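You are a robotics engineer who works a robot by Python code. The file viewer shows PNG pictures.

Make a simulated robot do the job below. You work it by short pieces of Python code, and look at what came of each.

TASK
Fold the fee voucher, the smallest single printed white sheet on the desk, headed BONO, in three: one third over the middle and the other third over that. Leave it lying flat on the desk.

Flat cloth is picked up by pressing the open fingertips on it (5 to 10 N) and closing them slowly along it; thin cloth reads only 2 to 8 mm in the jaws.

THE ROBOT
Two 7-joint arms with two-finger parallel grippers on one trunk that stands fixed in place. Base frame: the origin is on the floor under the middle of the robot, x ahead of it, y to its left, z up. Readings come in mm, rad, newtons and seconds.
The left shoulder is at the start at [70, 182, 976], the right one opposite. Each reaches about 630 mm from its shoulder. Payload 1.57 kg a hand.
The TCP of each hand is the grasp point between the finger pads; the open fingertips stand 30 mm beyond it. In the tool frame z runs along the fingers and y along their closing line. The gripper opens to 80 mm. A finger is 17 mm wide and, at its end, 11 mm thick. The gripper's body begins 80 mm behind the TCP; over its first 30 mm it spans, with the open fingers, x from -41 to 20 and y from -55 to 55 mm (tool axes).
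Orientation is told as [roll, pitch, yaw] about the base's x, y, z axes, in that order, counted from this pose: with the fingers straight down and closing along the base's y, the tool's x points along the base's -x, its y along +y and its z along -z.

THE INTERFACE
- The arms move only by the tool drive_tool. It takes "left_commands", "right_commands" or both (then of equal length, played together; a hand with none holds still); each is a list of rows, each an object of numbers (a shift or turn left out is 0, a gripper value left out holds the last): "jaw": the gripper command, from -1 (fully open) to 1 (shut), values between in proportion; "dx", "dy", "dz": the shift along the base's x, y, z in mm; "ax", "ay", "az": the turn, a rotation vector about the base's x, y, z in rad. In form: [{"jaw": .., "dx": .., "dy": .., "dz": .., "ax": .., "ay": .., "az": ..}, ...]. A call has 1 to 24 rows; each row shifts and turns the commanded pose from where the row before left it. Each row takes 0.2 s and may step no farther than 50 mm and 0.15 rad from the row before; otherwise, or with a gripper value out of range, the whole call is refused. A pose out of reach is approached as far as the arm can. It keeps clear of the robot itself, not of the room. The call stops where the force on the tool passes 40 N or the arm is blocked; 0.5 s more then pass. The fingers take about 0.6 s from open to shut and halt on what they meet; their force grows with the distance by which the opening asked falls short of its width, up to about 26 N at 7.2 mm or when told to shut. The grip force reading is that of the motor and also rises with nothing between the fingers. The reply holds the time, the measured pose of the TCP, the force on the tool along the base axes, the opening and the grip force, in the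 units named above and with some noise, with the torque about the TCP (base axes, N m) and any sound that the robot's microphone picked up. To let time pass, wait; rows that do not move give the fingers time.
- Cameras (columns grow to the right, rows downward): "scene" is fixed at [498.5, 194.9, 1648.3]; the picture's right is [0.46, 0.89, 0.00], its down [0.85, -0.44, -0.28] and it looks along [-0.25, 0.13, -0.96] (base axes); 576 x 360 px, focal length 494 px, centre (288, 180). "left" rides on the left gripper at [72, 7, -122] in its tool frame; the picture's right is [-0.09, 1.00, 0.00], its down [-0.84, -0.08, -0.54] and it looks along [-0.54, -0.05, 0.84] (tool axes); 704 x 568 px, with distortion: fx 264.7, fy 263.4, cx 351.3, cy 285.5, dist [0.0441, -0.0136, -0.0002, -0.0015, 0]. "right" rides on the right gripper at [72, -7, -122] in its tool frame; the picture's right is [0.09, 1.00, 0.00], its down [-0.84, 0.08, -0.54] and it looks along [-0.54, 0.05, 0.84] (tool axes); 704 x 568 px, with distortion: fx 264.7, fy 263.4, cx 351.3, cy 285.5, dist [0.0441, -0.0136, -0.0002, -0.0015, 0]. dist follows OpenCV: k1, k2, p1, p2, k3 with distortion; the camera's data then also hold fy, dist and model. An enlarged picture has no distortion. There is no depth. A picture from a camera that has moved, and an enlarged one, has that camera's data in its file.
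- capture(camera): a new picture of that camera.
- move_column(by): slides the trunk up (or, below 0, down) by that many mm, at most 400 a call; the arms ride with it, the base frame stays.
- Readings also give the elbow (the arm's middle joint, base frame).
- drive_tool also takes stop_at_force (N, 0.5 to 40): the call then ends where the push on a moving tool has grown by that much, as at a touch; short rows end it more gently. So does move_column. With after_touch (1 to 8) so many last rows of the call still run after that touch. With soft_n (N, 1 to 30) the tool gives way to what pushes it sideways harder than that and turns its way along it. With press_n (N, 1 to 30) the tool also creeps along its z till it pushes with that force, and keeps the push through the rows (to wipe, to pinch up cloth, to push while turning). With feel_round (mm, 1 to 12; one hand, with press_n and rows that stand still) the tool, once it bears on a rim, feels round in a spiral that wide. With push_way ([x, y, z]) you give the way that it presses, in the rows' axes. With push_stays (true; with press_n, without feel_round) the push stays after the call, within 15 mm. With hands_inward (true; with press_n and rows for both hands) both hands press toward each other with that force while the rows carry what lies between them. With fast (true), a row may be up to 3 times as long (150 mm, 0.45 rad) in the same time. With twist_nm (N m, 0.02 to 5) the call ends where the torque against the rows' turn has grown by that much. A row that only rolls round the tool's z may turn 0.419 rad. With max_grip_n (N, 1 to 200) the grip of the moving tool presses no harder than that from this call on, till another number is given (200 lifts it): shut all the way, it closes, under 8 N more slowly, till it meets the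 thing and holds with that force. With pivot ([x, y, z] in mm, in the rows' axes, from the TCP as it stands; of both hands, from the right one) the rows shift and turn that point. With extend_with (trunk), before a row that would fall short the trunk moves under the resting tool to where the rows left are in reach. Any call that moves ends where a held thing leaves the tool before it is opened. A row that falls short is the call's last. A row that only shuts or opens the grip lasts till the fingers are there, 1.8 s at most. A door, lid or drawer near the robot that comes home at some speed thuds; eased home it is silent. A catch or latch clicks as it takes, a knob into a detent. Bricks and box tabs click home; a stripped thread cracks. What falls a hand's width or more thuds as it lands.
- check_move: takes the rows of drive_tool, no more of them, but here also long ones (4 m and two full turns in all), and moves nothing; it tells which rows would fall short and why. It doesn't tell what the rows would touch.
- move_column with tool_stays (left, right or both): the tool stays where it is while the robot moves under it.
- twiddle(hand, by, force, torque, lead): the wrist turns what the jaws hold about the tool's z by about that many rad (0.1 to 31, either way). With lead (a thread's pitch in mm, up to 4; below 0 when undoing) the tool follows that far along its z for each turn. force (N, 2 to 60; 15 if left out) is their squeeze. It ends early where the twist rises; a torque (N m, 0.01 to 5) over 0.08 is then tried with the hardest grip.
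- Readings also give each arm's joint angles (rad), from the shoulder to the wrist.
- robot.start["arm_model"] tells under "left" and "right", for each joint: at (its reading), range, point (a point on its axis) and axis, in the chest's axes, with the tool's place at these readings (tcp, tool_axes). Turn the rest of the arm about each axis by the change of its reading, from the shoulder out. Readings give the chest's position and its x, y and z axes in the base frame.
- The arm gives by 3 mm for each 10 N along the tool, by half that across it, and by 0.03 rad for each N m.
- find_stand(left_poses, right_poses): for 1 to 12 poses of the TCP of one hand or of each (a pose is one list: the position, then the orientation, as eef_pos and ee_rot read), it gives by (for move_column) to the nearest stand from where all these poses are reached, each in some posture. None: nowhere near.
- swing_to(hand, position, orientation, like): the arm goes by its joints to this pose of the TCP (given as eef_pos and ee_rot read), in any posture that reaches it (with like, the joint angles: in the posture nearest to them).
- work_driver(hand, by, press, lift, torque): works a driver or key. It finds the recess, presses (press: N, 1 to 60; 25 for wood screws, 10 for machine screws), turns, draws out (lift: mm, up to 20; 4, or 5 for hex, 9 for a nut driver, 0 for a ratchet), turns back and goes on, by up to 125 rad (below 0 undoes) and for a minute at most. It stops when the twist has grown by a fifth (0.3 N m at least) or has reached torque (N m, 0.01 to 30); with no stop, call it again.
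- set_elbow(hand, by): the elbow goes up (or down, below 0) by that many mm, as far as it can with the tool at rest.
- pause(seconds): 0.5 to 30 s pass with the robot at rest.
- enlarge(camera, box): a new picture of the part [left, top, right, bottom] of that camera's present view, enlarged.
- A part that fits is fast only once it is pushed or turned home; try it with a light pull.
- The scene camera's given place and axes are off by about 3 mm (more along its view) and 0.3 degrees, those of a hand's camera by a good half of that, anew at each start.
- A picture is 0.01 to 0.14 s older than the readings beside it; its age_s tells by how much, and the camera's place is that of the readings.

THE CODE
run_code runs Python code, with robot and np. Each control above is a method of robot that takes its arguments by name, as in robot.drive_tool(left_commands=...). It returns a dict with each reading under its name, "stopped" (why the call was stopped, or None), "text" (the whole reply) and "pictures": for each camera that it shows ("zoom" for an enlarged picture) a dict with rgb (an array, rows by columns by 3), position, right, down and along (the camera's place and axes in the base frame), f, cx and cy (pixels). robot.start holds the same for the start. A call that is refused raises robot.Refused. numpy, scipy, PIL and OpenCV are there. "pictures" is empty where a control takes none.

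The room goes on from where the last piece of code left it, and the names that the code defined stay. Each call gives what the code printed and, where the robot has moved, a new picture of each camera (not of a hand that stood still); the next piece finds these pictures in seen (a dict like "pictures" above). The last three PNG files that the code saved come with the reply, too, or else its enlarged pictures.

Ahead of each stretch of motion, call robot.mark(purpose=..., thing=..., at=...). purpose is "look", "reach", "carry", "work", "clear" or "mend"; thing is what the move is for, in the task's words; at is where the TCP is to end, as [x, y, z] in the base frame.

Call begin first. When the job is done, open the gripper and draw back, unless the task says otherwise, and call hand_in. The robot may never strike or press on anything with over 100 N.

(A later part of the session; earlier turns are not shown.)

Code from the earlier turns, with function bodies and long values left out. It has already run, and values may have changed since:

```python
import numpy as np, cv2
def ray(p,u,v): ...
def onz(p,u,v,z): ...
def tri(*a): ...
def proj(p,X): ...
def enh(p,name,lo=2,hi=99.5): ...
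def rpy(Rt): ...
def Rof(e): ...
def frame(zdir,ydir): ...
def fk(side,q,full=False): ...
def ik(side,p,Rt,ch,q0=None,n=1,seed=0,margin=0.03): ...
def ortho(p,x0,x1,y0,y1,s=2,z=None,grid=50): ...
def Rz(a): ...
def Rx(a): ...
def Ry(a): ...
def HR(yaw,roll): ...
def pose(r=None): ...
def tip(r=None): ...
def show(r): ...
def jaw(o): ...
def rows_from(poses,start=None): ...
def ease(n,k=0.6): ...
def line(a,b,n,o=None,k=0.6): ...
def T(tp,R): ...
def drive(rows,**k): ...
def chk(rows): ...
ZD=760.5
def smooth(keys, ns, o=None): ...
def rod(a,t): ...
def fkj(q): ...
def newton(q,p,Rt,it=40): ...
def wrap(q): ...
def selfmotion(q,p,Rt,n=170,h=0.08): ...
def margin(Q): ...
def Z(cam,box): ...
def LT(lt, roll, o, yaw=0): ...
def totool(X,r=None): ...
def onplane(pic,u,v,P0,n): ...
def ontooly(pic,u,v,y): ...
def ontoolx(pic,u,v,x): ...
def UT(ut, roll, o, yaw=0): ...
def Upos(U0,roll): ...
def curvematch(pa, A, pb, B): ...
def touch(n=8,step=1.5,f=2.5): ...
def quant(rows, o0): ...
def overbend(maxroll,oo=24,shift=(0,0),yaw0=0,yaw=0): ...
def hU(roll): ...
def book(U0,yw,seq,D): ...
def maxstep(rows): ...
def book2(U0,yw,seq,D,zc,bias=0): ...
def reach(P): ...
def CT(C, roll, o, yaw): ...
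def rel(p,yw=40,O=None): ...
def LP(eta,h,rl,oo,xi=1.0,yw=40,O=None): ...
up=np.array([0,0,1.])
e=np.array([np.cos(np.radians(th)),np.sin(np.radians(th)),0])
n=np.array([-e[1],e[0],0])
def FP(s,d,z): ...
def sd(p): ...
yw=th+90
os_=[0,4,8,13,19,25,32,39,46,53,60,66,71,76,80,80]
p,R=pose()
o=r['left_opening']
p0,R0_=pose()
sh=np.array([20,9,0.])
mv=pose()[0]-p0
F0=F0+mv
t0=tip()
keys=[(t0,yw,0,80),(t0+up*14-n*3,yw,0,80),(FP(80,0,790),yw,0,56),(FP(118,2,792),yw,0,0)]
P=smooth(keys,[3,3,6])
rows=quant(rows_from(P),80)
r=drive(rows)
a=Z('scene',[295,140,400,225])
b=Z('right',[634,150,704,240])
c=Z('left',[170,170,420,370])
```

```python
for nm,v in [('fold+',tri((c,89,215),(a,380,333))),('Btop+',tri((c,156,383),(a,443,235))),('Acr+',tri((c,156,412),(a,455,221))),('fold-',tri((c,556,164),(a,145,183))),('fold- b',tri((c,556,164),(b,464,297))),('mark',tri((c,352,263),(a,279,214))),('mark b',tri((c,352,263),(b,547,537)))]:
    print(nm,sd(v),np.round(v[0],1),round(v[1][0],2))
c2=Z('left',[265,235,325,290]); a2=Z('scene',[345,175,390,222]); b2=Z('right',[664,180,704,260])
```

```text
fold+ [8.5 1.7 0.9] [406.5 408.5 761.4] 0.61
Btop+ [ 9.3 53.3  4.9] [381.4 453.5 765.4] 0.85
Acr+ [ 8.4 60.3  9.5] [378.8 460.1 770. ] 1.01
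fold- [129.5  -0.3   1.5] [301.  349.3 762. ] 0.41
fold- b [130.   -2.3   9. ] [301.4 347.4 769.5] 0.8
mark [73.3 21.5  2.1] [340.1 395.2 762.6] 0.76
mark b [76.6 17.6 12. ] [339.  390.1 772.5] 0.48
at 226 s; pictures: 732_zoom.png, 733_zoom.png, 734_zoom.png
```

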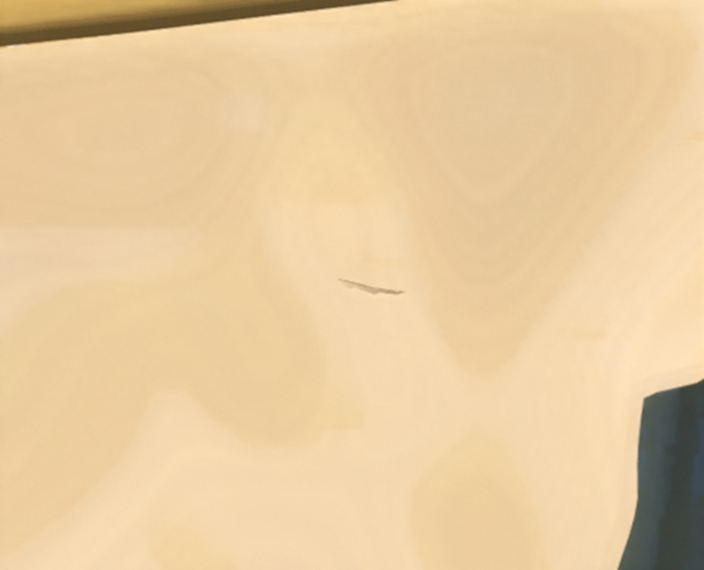

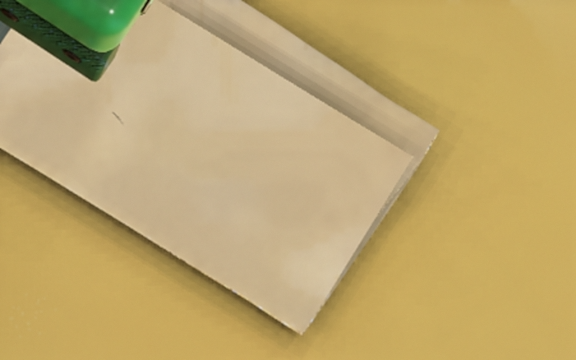

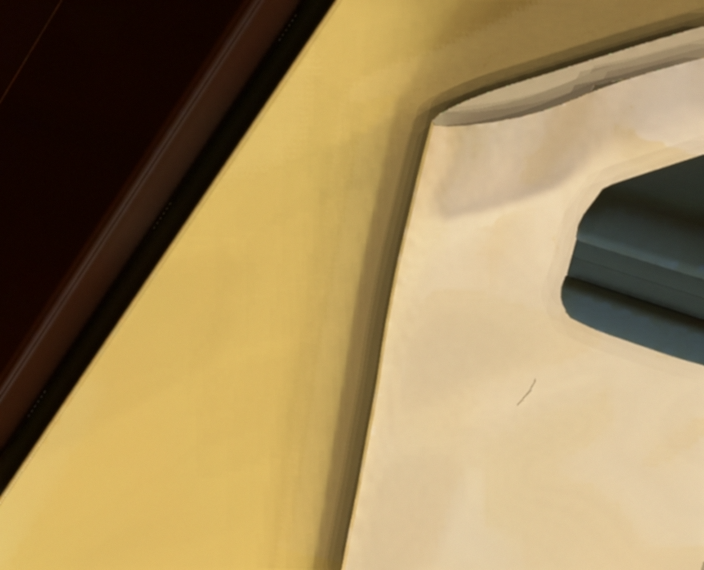

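```python
keys=[(tip(),yw,0.4,0),(FP(119,3,775),yw,0,0),(FP(119,4,766),yw,0,0)]
P=[(p,R,None) for p,R,o in smooth(keys,[3,3])]
robot.mark(purpose="work",thing="far end of the second crease of the fee voucher, pressed flat",at=[float(v) for v in FP(119,4,790)])
r=drive(rows_from(P))
r=drive([dict(dz=-1.2)]*9,stop_at_force=10)
print(sd(tip()))
a=Z('scene',[295,140,400,225]); b=Z('right',[634,150,704,240]); c=Z('left',[130,190,420,400])
```

```text
t 227.2 stop None tcp [308.7, 359.6, 795.0] tip [308.64 359.4  765.  ] rot [  0.29   0.29 118.32] F [0.6, -0.4, 0.8] M [0.02, 0.02, -0.02] open 0.0 gf 20.4 
  q [-0.192, 1.915, 0.309, 1.716, 1.923, -1.621, 2.306] elb [106.7, 383.7, 987.7] chest [2.0, 2.0, 913.5]
   ["left joints allow a turn about the tool's z of: [5.236, -1.047]"]
t 229.4 stop stopped in row 9 (left hand): the force on the tool changed by as much as was asked; the commanded pose now lies on the row's line, as far along as the tool got tcp [308.3, 358.9, 792.7] tip [308.24 358.76 762.7 ] rot [  0.23   0.17 118.32] F [-0.1, -0.3, 2.1] M [-0.04, 0.02, 0.01] open 0.0 gf 20.4 
  q [-0.195, 1.909, 0.302, 1.726, 1.913, -1.609, 2.311] elb [107.1, 389.3, 987.5] chest [1.6, 1.7, 913.4]
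   ["left joints allow a turn about the tool's z of: [5.236, -1.047]", "stopped in row 9 (left hand): the force on the tool changed by as much as was asked; the commanded pose now lies on the row's line, as far along as the tool got"]
[118.6   4.5   2.2]
at 229 s; pictures: scene, left, 737_zoom.png, 738_zoom.png, 739_zoom.png
```

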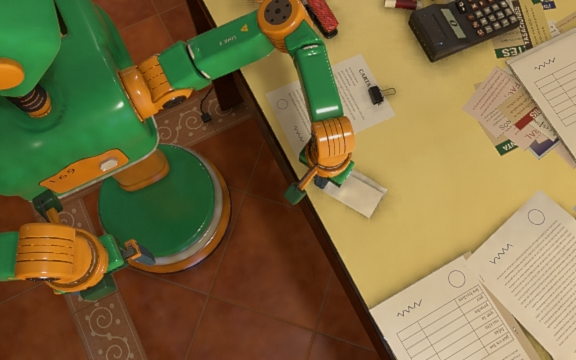

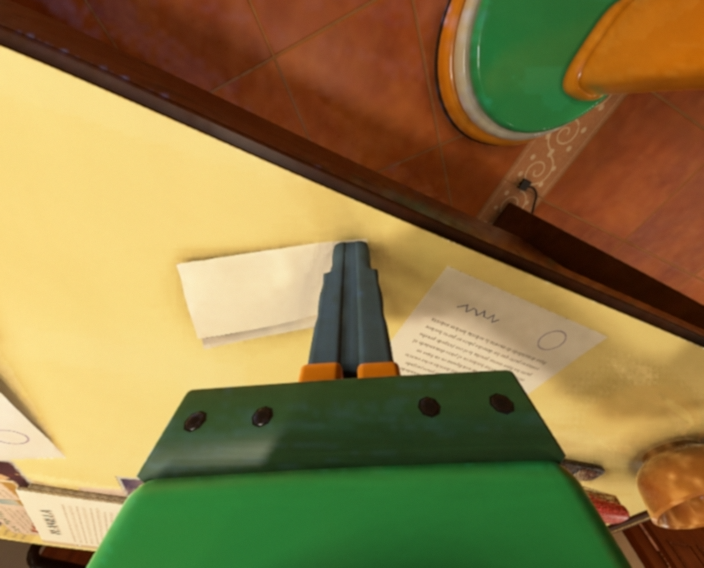

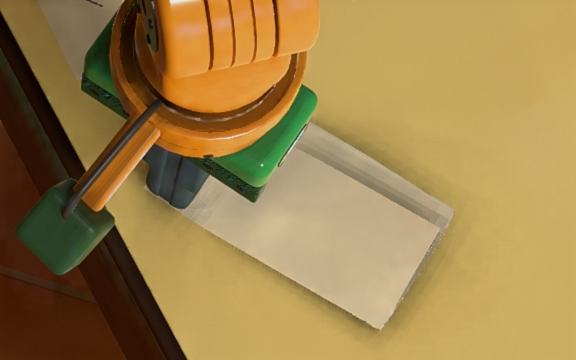

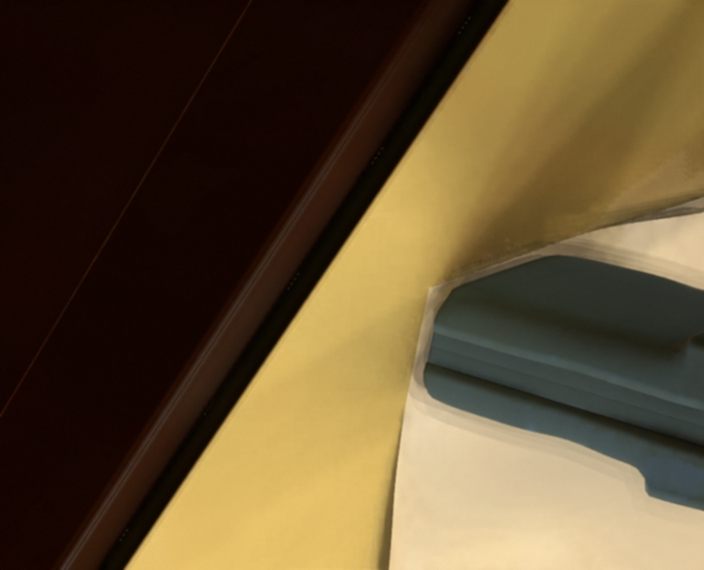

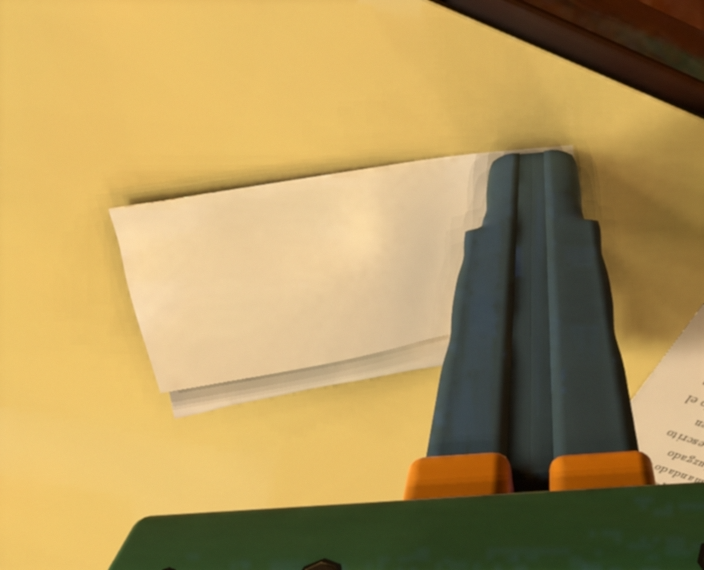

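```python
t0=tip()
keys=[(t0,yw,0.2,0),(t0+up*15-n*2,yw,0,0),(np.array([320,335,806]),yw,0,36),(np.array([335,312,822]),yw,0,80)]
P=smooth(keys,[3,4,4])
rows=quant(rows_from(P),0); print(maxstep(rows),reach(P))
robot.mark(purpose="clear",thing="folded fee voucher",at=[float(v) for v in P[-1][0]])
r=drive(rows)
a=Z('scene',[305,145,401,225]); b=Z('right',[634,150,704,260]); c=Z('left',[270,240,490,400])
```

```text
(np.float64(0.003327919455863099), np.float64(10.78816108535663)) True
t 232.1 stop None tcp [336.2, 312.3, 849.4] tip [336.29 312.32 819.4 ] rot [ -0.17   0.06 118.43] F [-0.5, 0.3, -0.5] M [0.0, -0.01, 0.03] open 79.8 gf 0.0 
  q [-0.339, 2.211, 0.487, 1.592, 2.166, -1.614, 2.367] elb [136.7, 352.8, 1035.6] chest [2.2, 1.8, 913.5]
   ["left joints allow a turn about the tool's z of: [5.411, -0.873]"]
at 232 s; pictures: scene, left, 743_zoom.png, 744_zoom.png, 745_zoom.png
```

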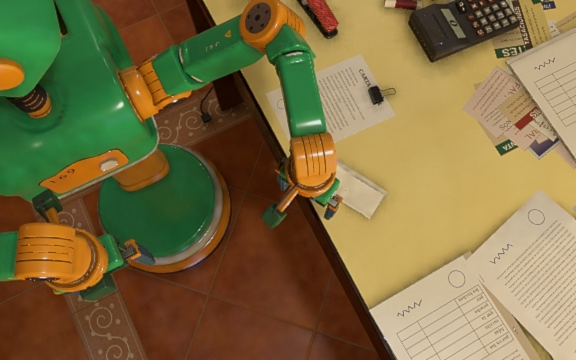

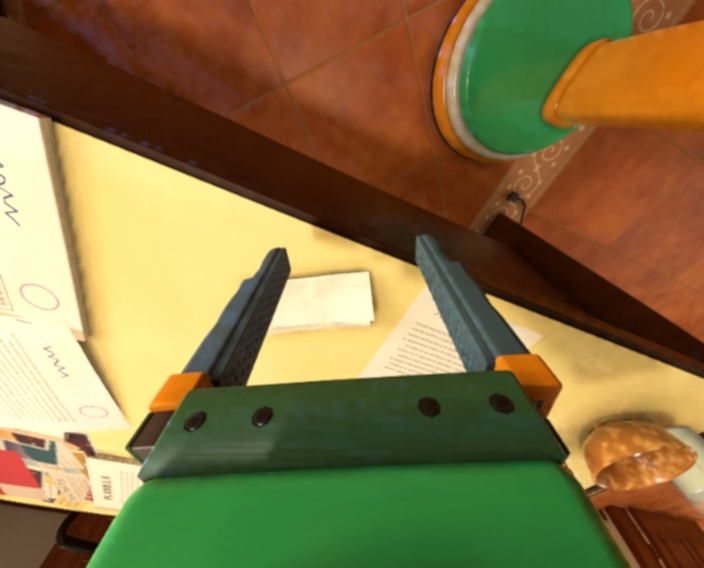

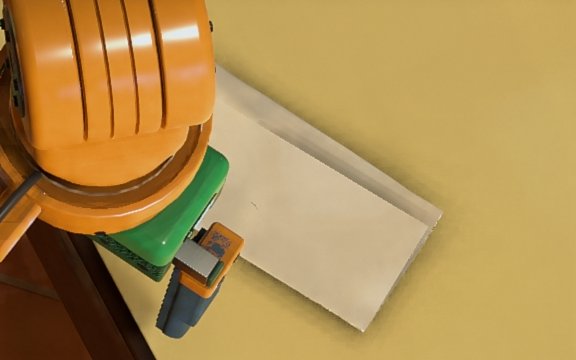

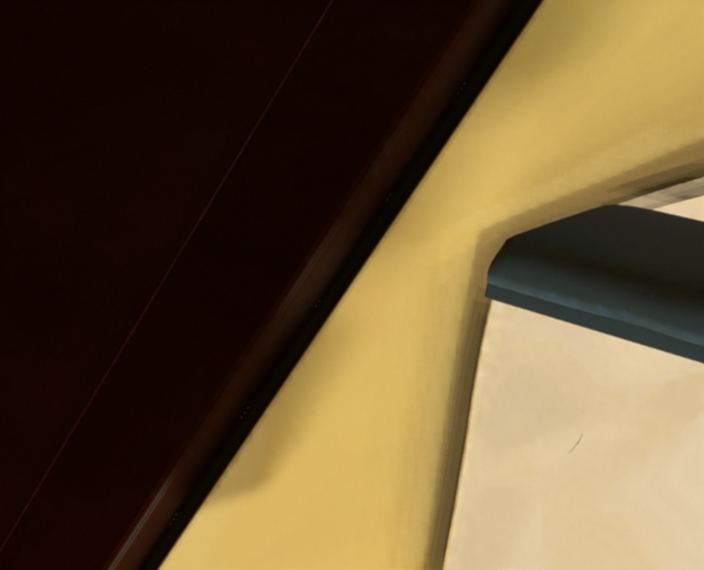

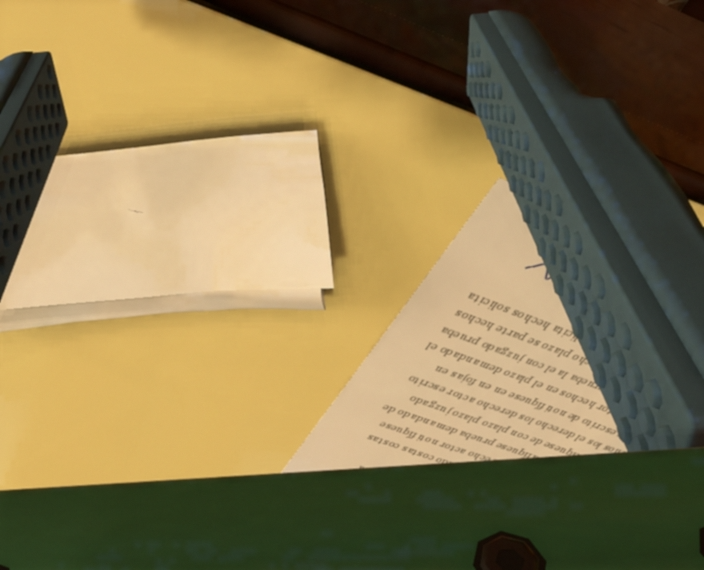

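```python
cL=c
t0=tip()
P=line(pose(),T((335,250,870),HR(yw-20,0)),8,None)
rows=rows_from(P); print(maxstep(rows),reach(P))
robot.mark(purpose="clear",thing="folded fee voucher",at=[float(v) for v in P[-1][0]])
r=drive(rows)
a=Z('scene',[305,148,401,225]); b=Z('right',[634,150,704,260]); c=Z('left',[230,260,450,420])
```

```text
(np.float64(0.05790538919222538), np.float64(13.228711974388574)) True
t 234.3 stop None tcp [333.1, 249.5, 901.0] tip [333.05 249.61 871.  ] rot [ 0.06 -0.23 98.03] F [0.4, -0.1, 0.2] M [0.0, 0.02, 0.04] open 79.8 gf 0.0 
  q [-0.361, 2.403, 0.675, 1.531, 2.332, -1.717, 2.166] elb [148.3, 318.2, 1064.1] chest [2.2, 1.5, 913.5]
   ["left joints allow a turn about the tool's z of: [5.236, -0.873]"]
at 234 s; pictures: scene, left, 749_zoom.png, 750_zoom.png, 751_zoom.png
```

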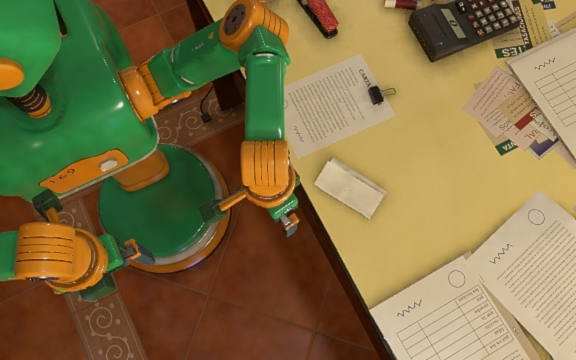

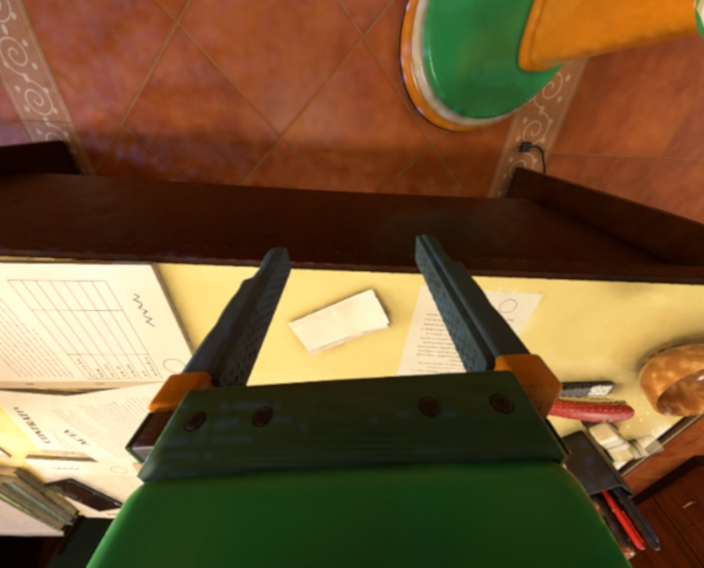

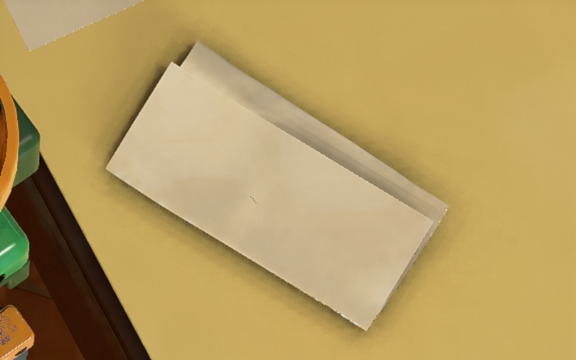

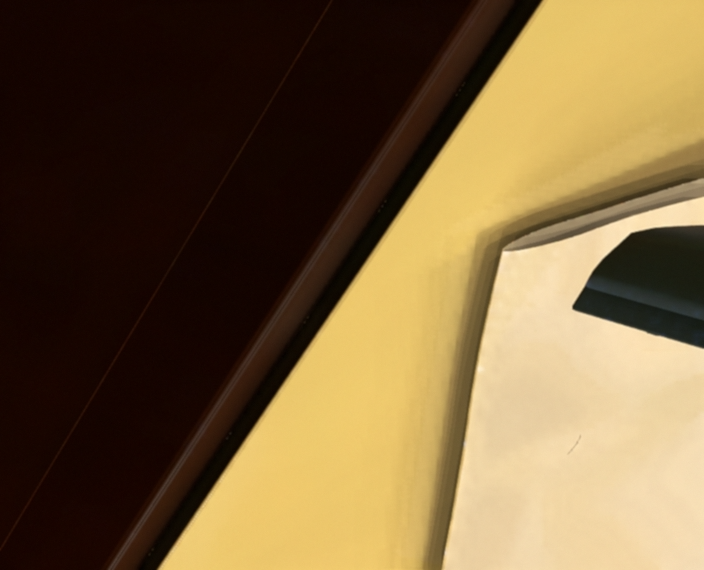

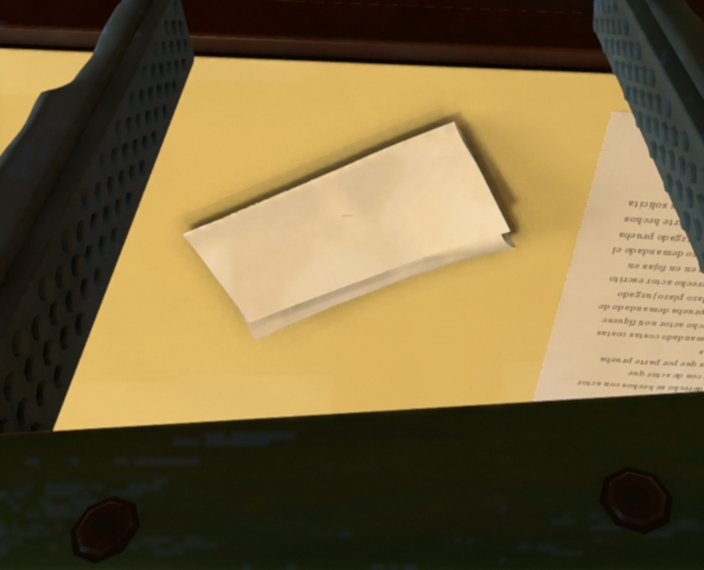

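```python
pts={'fold+':((183,235),(367,330)),'fold-':((454,122),(106,168)),'Btop-':((511,232),(171,62)),'Acr-':((516,246),(197,41)),'Btop+':((248,322),(433,221)),'Acr+':((257,340),(447,208)),'CARTA corner':((612,112),(29,50)),'mark':((347,215),(254,200))}
Q={}
for k,(u,v) in pts.items():
    t=tri((c,)+u,(a,)+v); Q[k]=t[0]; print(k,np.round(t[0],1),sd(t),round(t[1][0],2))
for k,u in {'fold-':(317,130),'Btop-':(333,289),'Acr-':(325,309),'CARTA corner':(501,180)}.items():
    t=tri((cL,)+u,(a,)+pts[k][1]); print('L',k,sd(t),round(t[1][0],2))
D=lambda x,y: round(float(np.linalg.norm(Q[x]-Q[y])),1)
print('width',D('fold+','Acr+'),D('fold-','Acr-'),'flap',D('fold+','Btop+'),D('fold-','Btop-'),'len',D('fold+','fold-'),D('Acr+','Acr-'))
from PIL import Image
s0=robot.start['pictures']['scene']['rgb']; s1=robot.capture(camera='scene')['pictures']['scene']['rgb']
Image.fromarray(np.vstack([s0,s1]).astype('uint8')).resize((864,1080)).save('cmp.png')
c2=Z('left',[280,280,400,365]); Image.fromarray(c2['rgb'].astype('uint8')).save('pk.png')
```

```text
fold+ [407.  409.1 763.1] [7.7 2.  2.6] 0.67
fold- [303.4 348.7 764.6] [127.6  -2.    4.1] 0.07
Btop- [278.7 390.3 775.7] [129.6  46.3  15.2] 0.34
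Acr- [273.3 406.2 765.8] [126.9  62.8   5.3] 0.17
Btop+ [381.8 452.5 768. ] [ 9.4 52.2  7.5] 0.31
Acr+ [378.9 459.8 770.6] [ 8.5 60.  10.1] 1.51
CARTA corner [244.2 345.4 758.5] [181.3  23.1  -2. ] 0.41
mark [341.4 394.9 764. ] [72.3 20.6  3.5] 0.32
L fold- [128.3  -0.4  -2.2] 0.0
L Btop- [129.7  47.2  11.8] 0.02
L Acr- [127.1  63.9   2. ] 0.03
L CARTA corner [182.7  24.6  -6.6] 0.2
width 58.4 64.9 flap 50.5 49.6 len 119.9 118.6
at 234 s; pictures: cmp.png, pk.png
```

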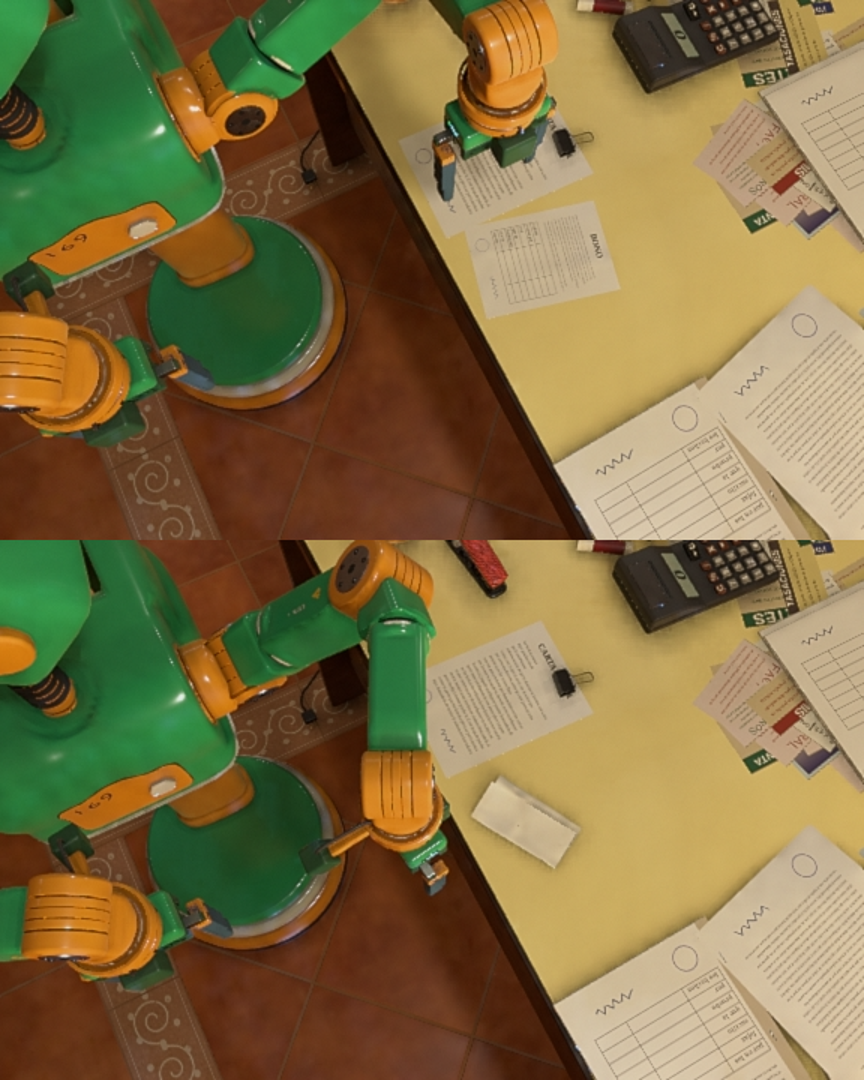

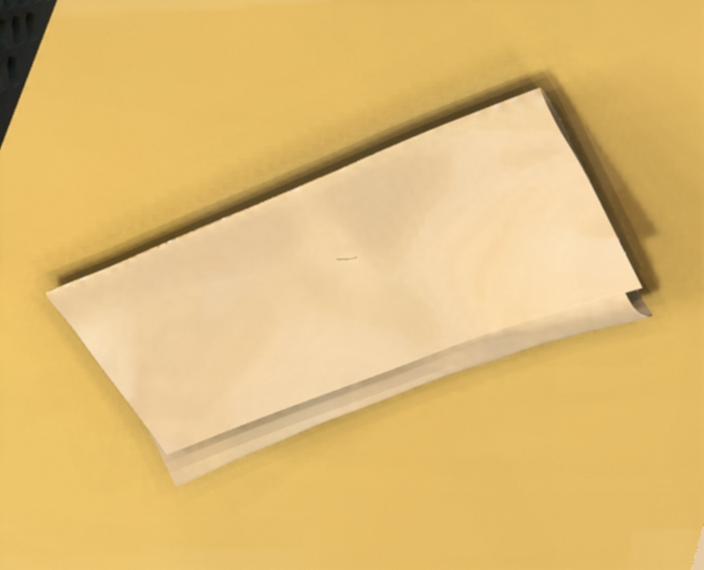

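```python
r=robot.pause(seconds=5)
c3=Z('left',[280,280,400,365])
print('mean abs change',np.abs(c3['rgb'].astype(float)-c2['rgb'].astype(float)).mean(), r['left_opening'], r['right_opening'])
a3=Z('scene',[305,148,401,225])
```

```text
mean abs change 11.749675206007442 79.8 79.8
at 239 s; pictures: scene, 756_zoom.png, 757_zoom.png
```

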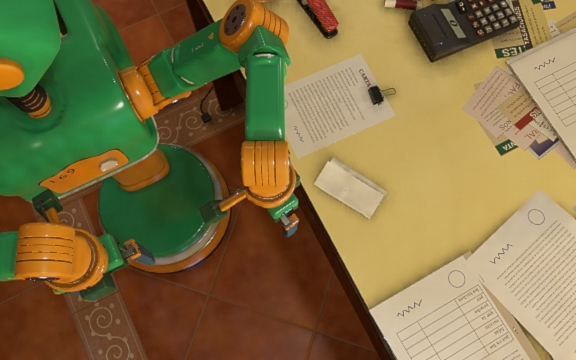

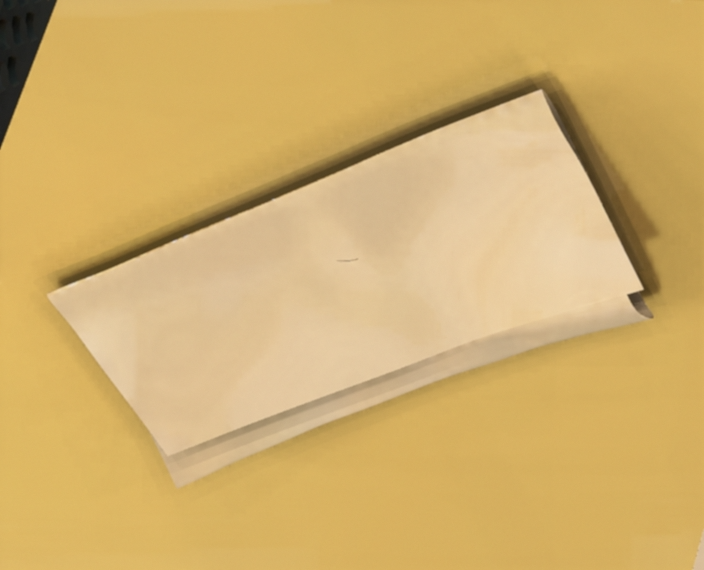

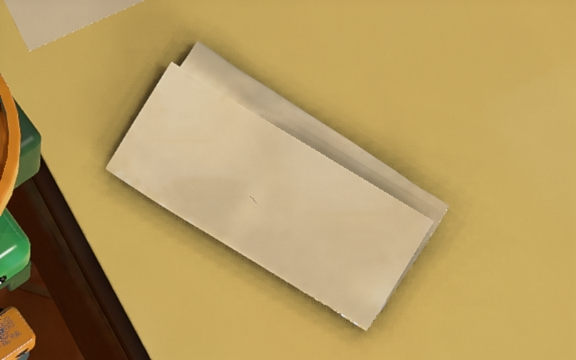

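Request:
hand_in()

```text
Handed in.
```

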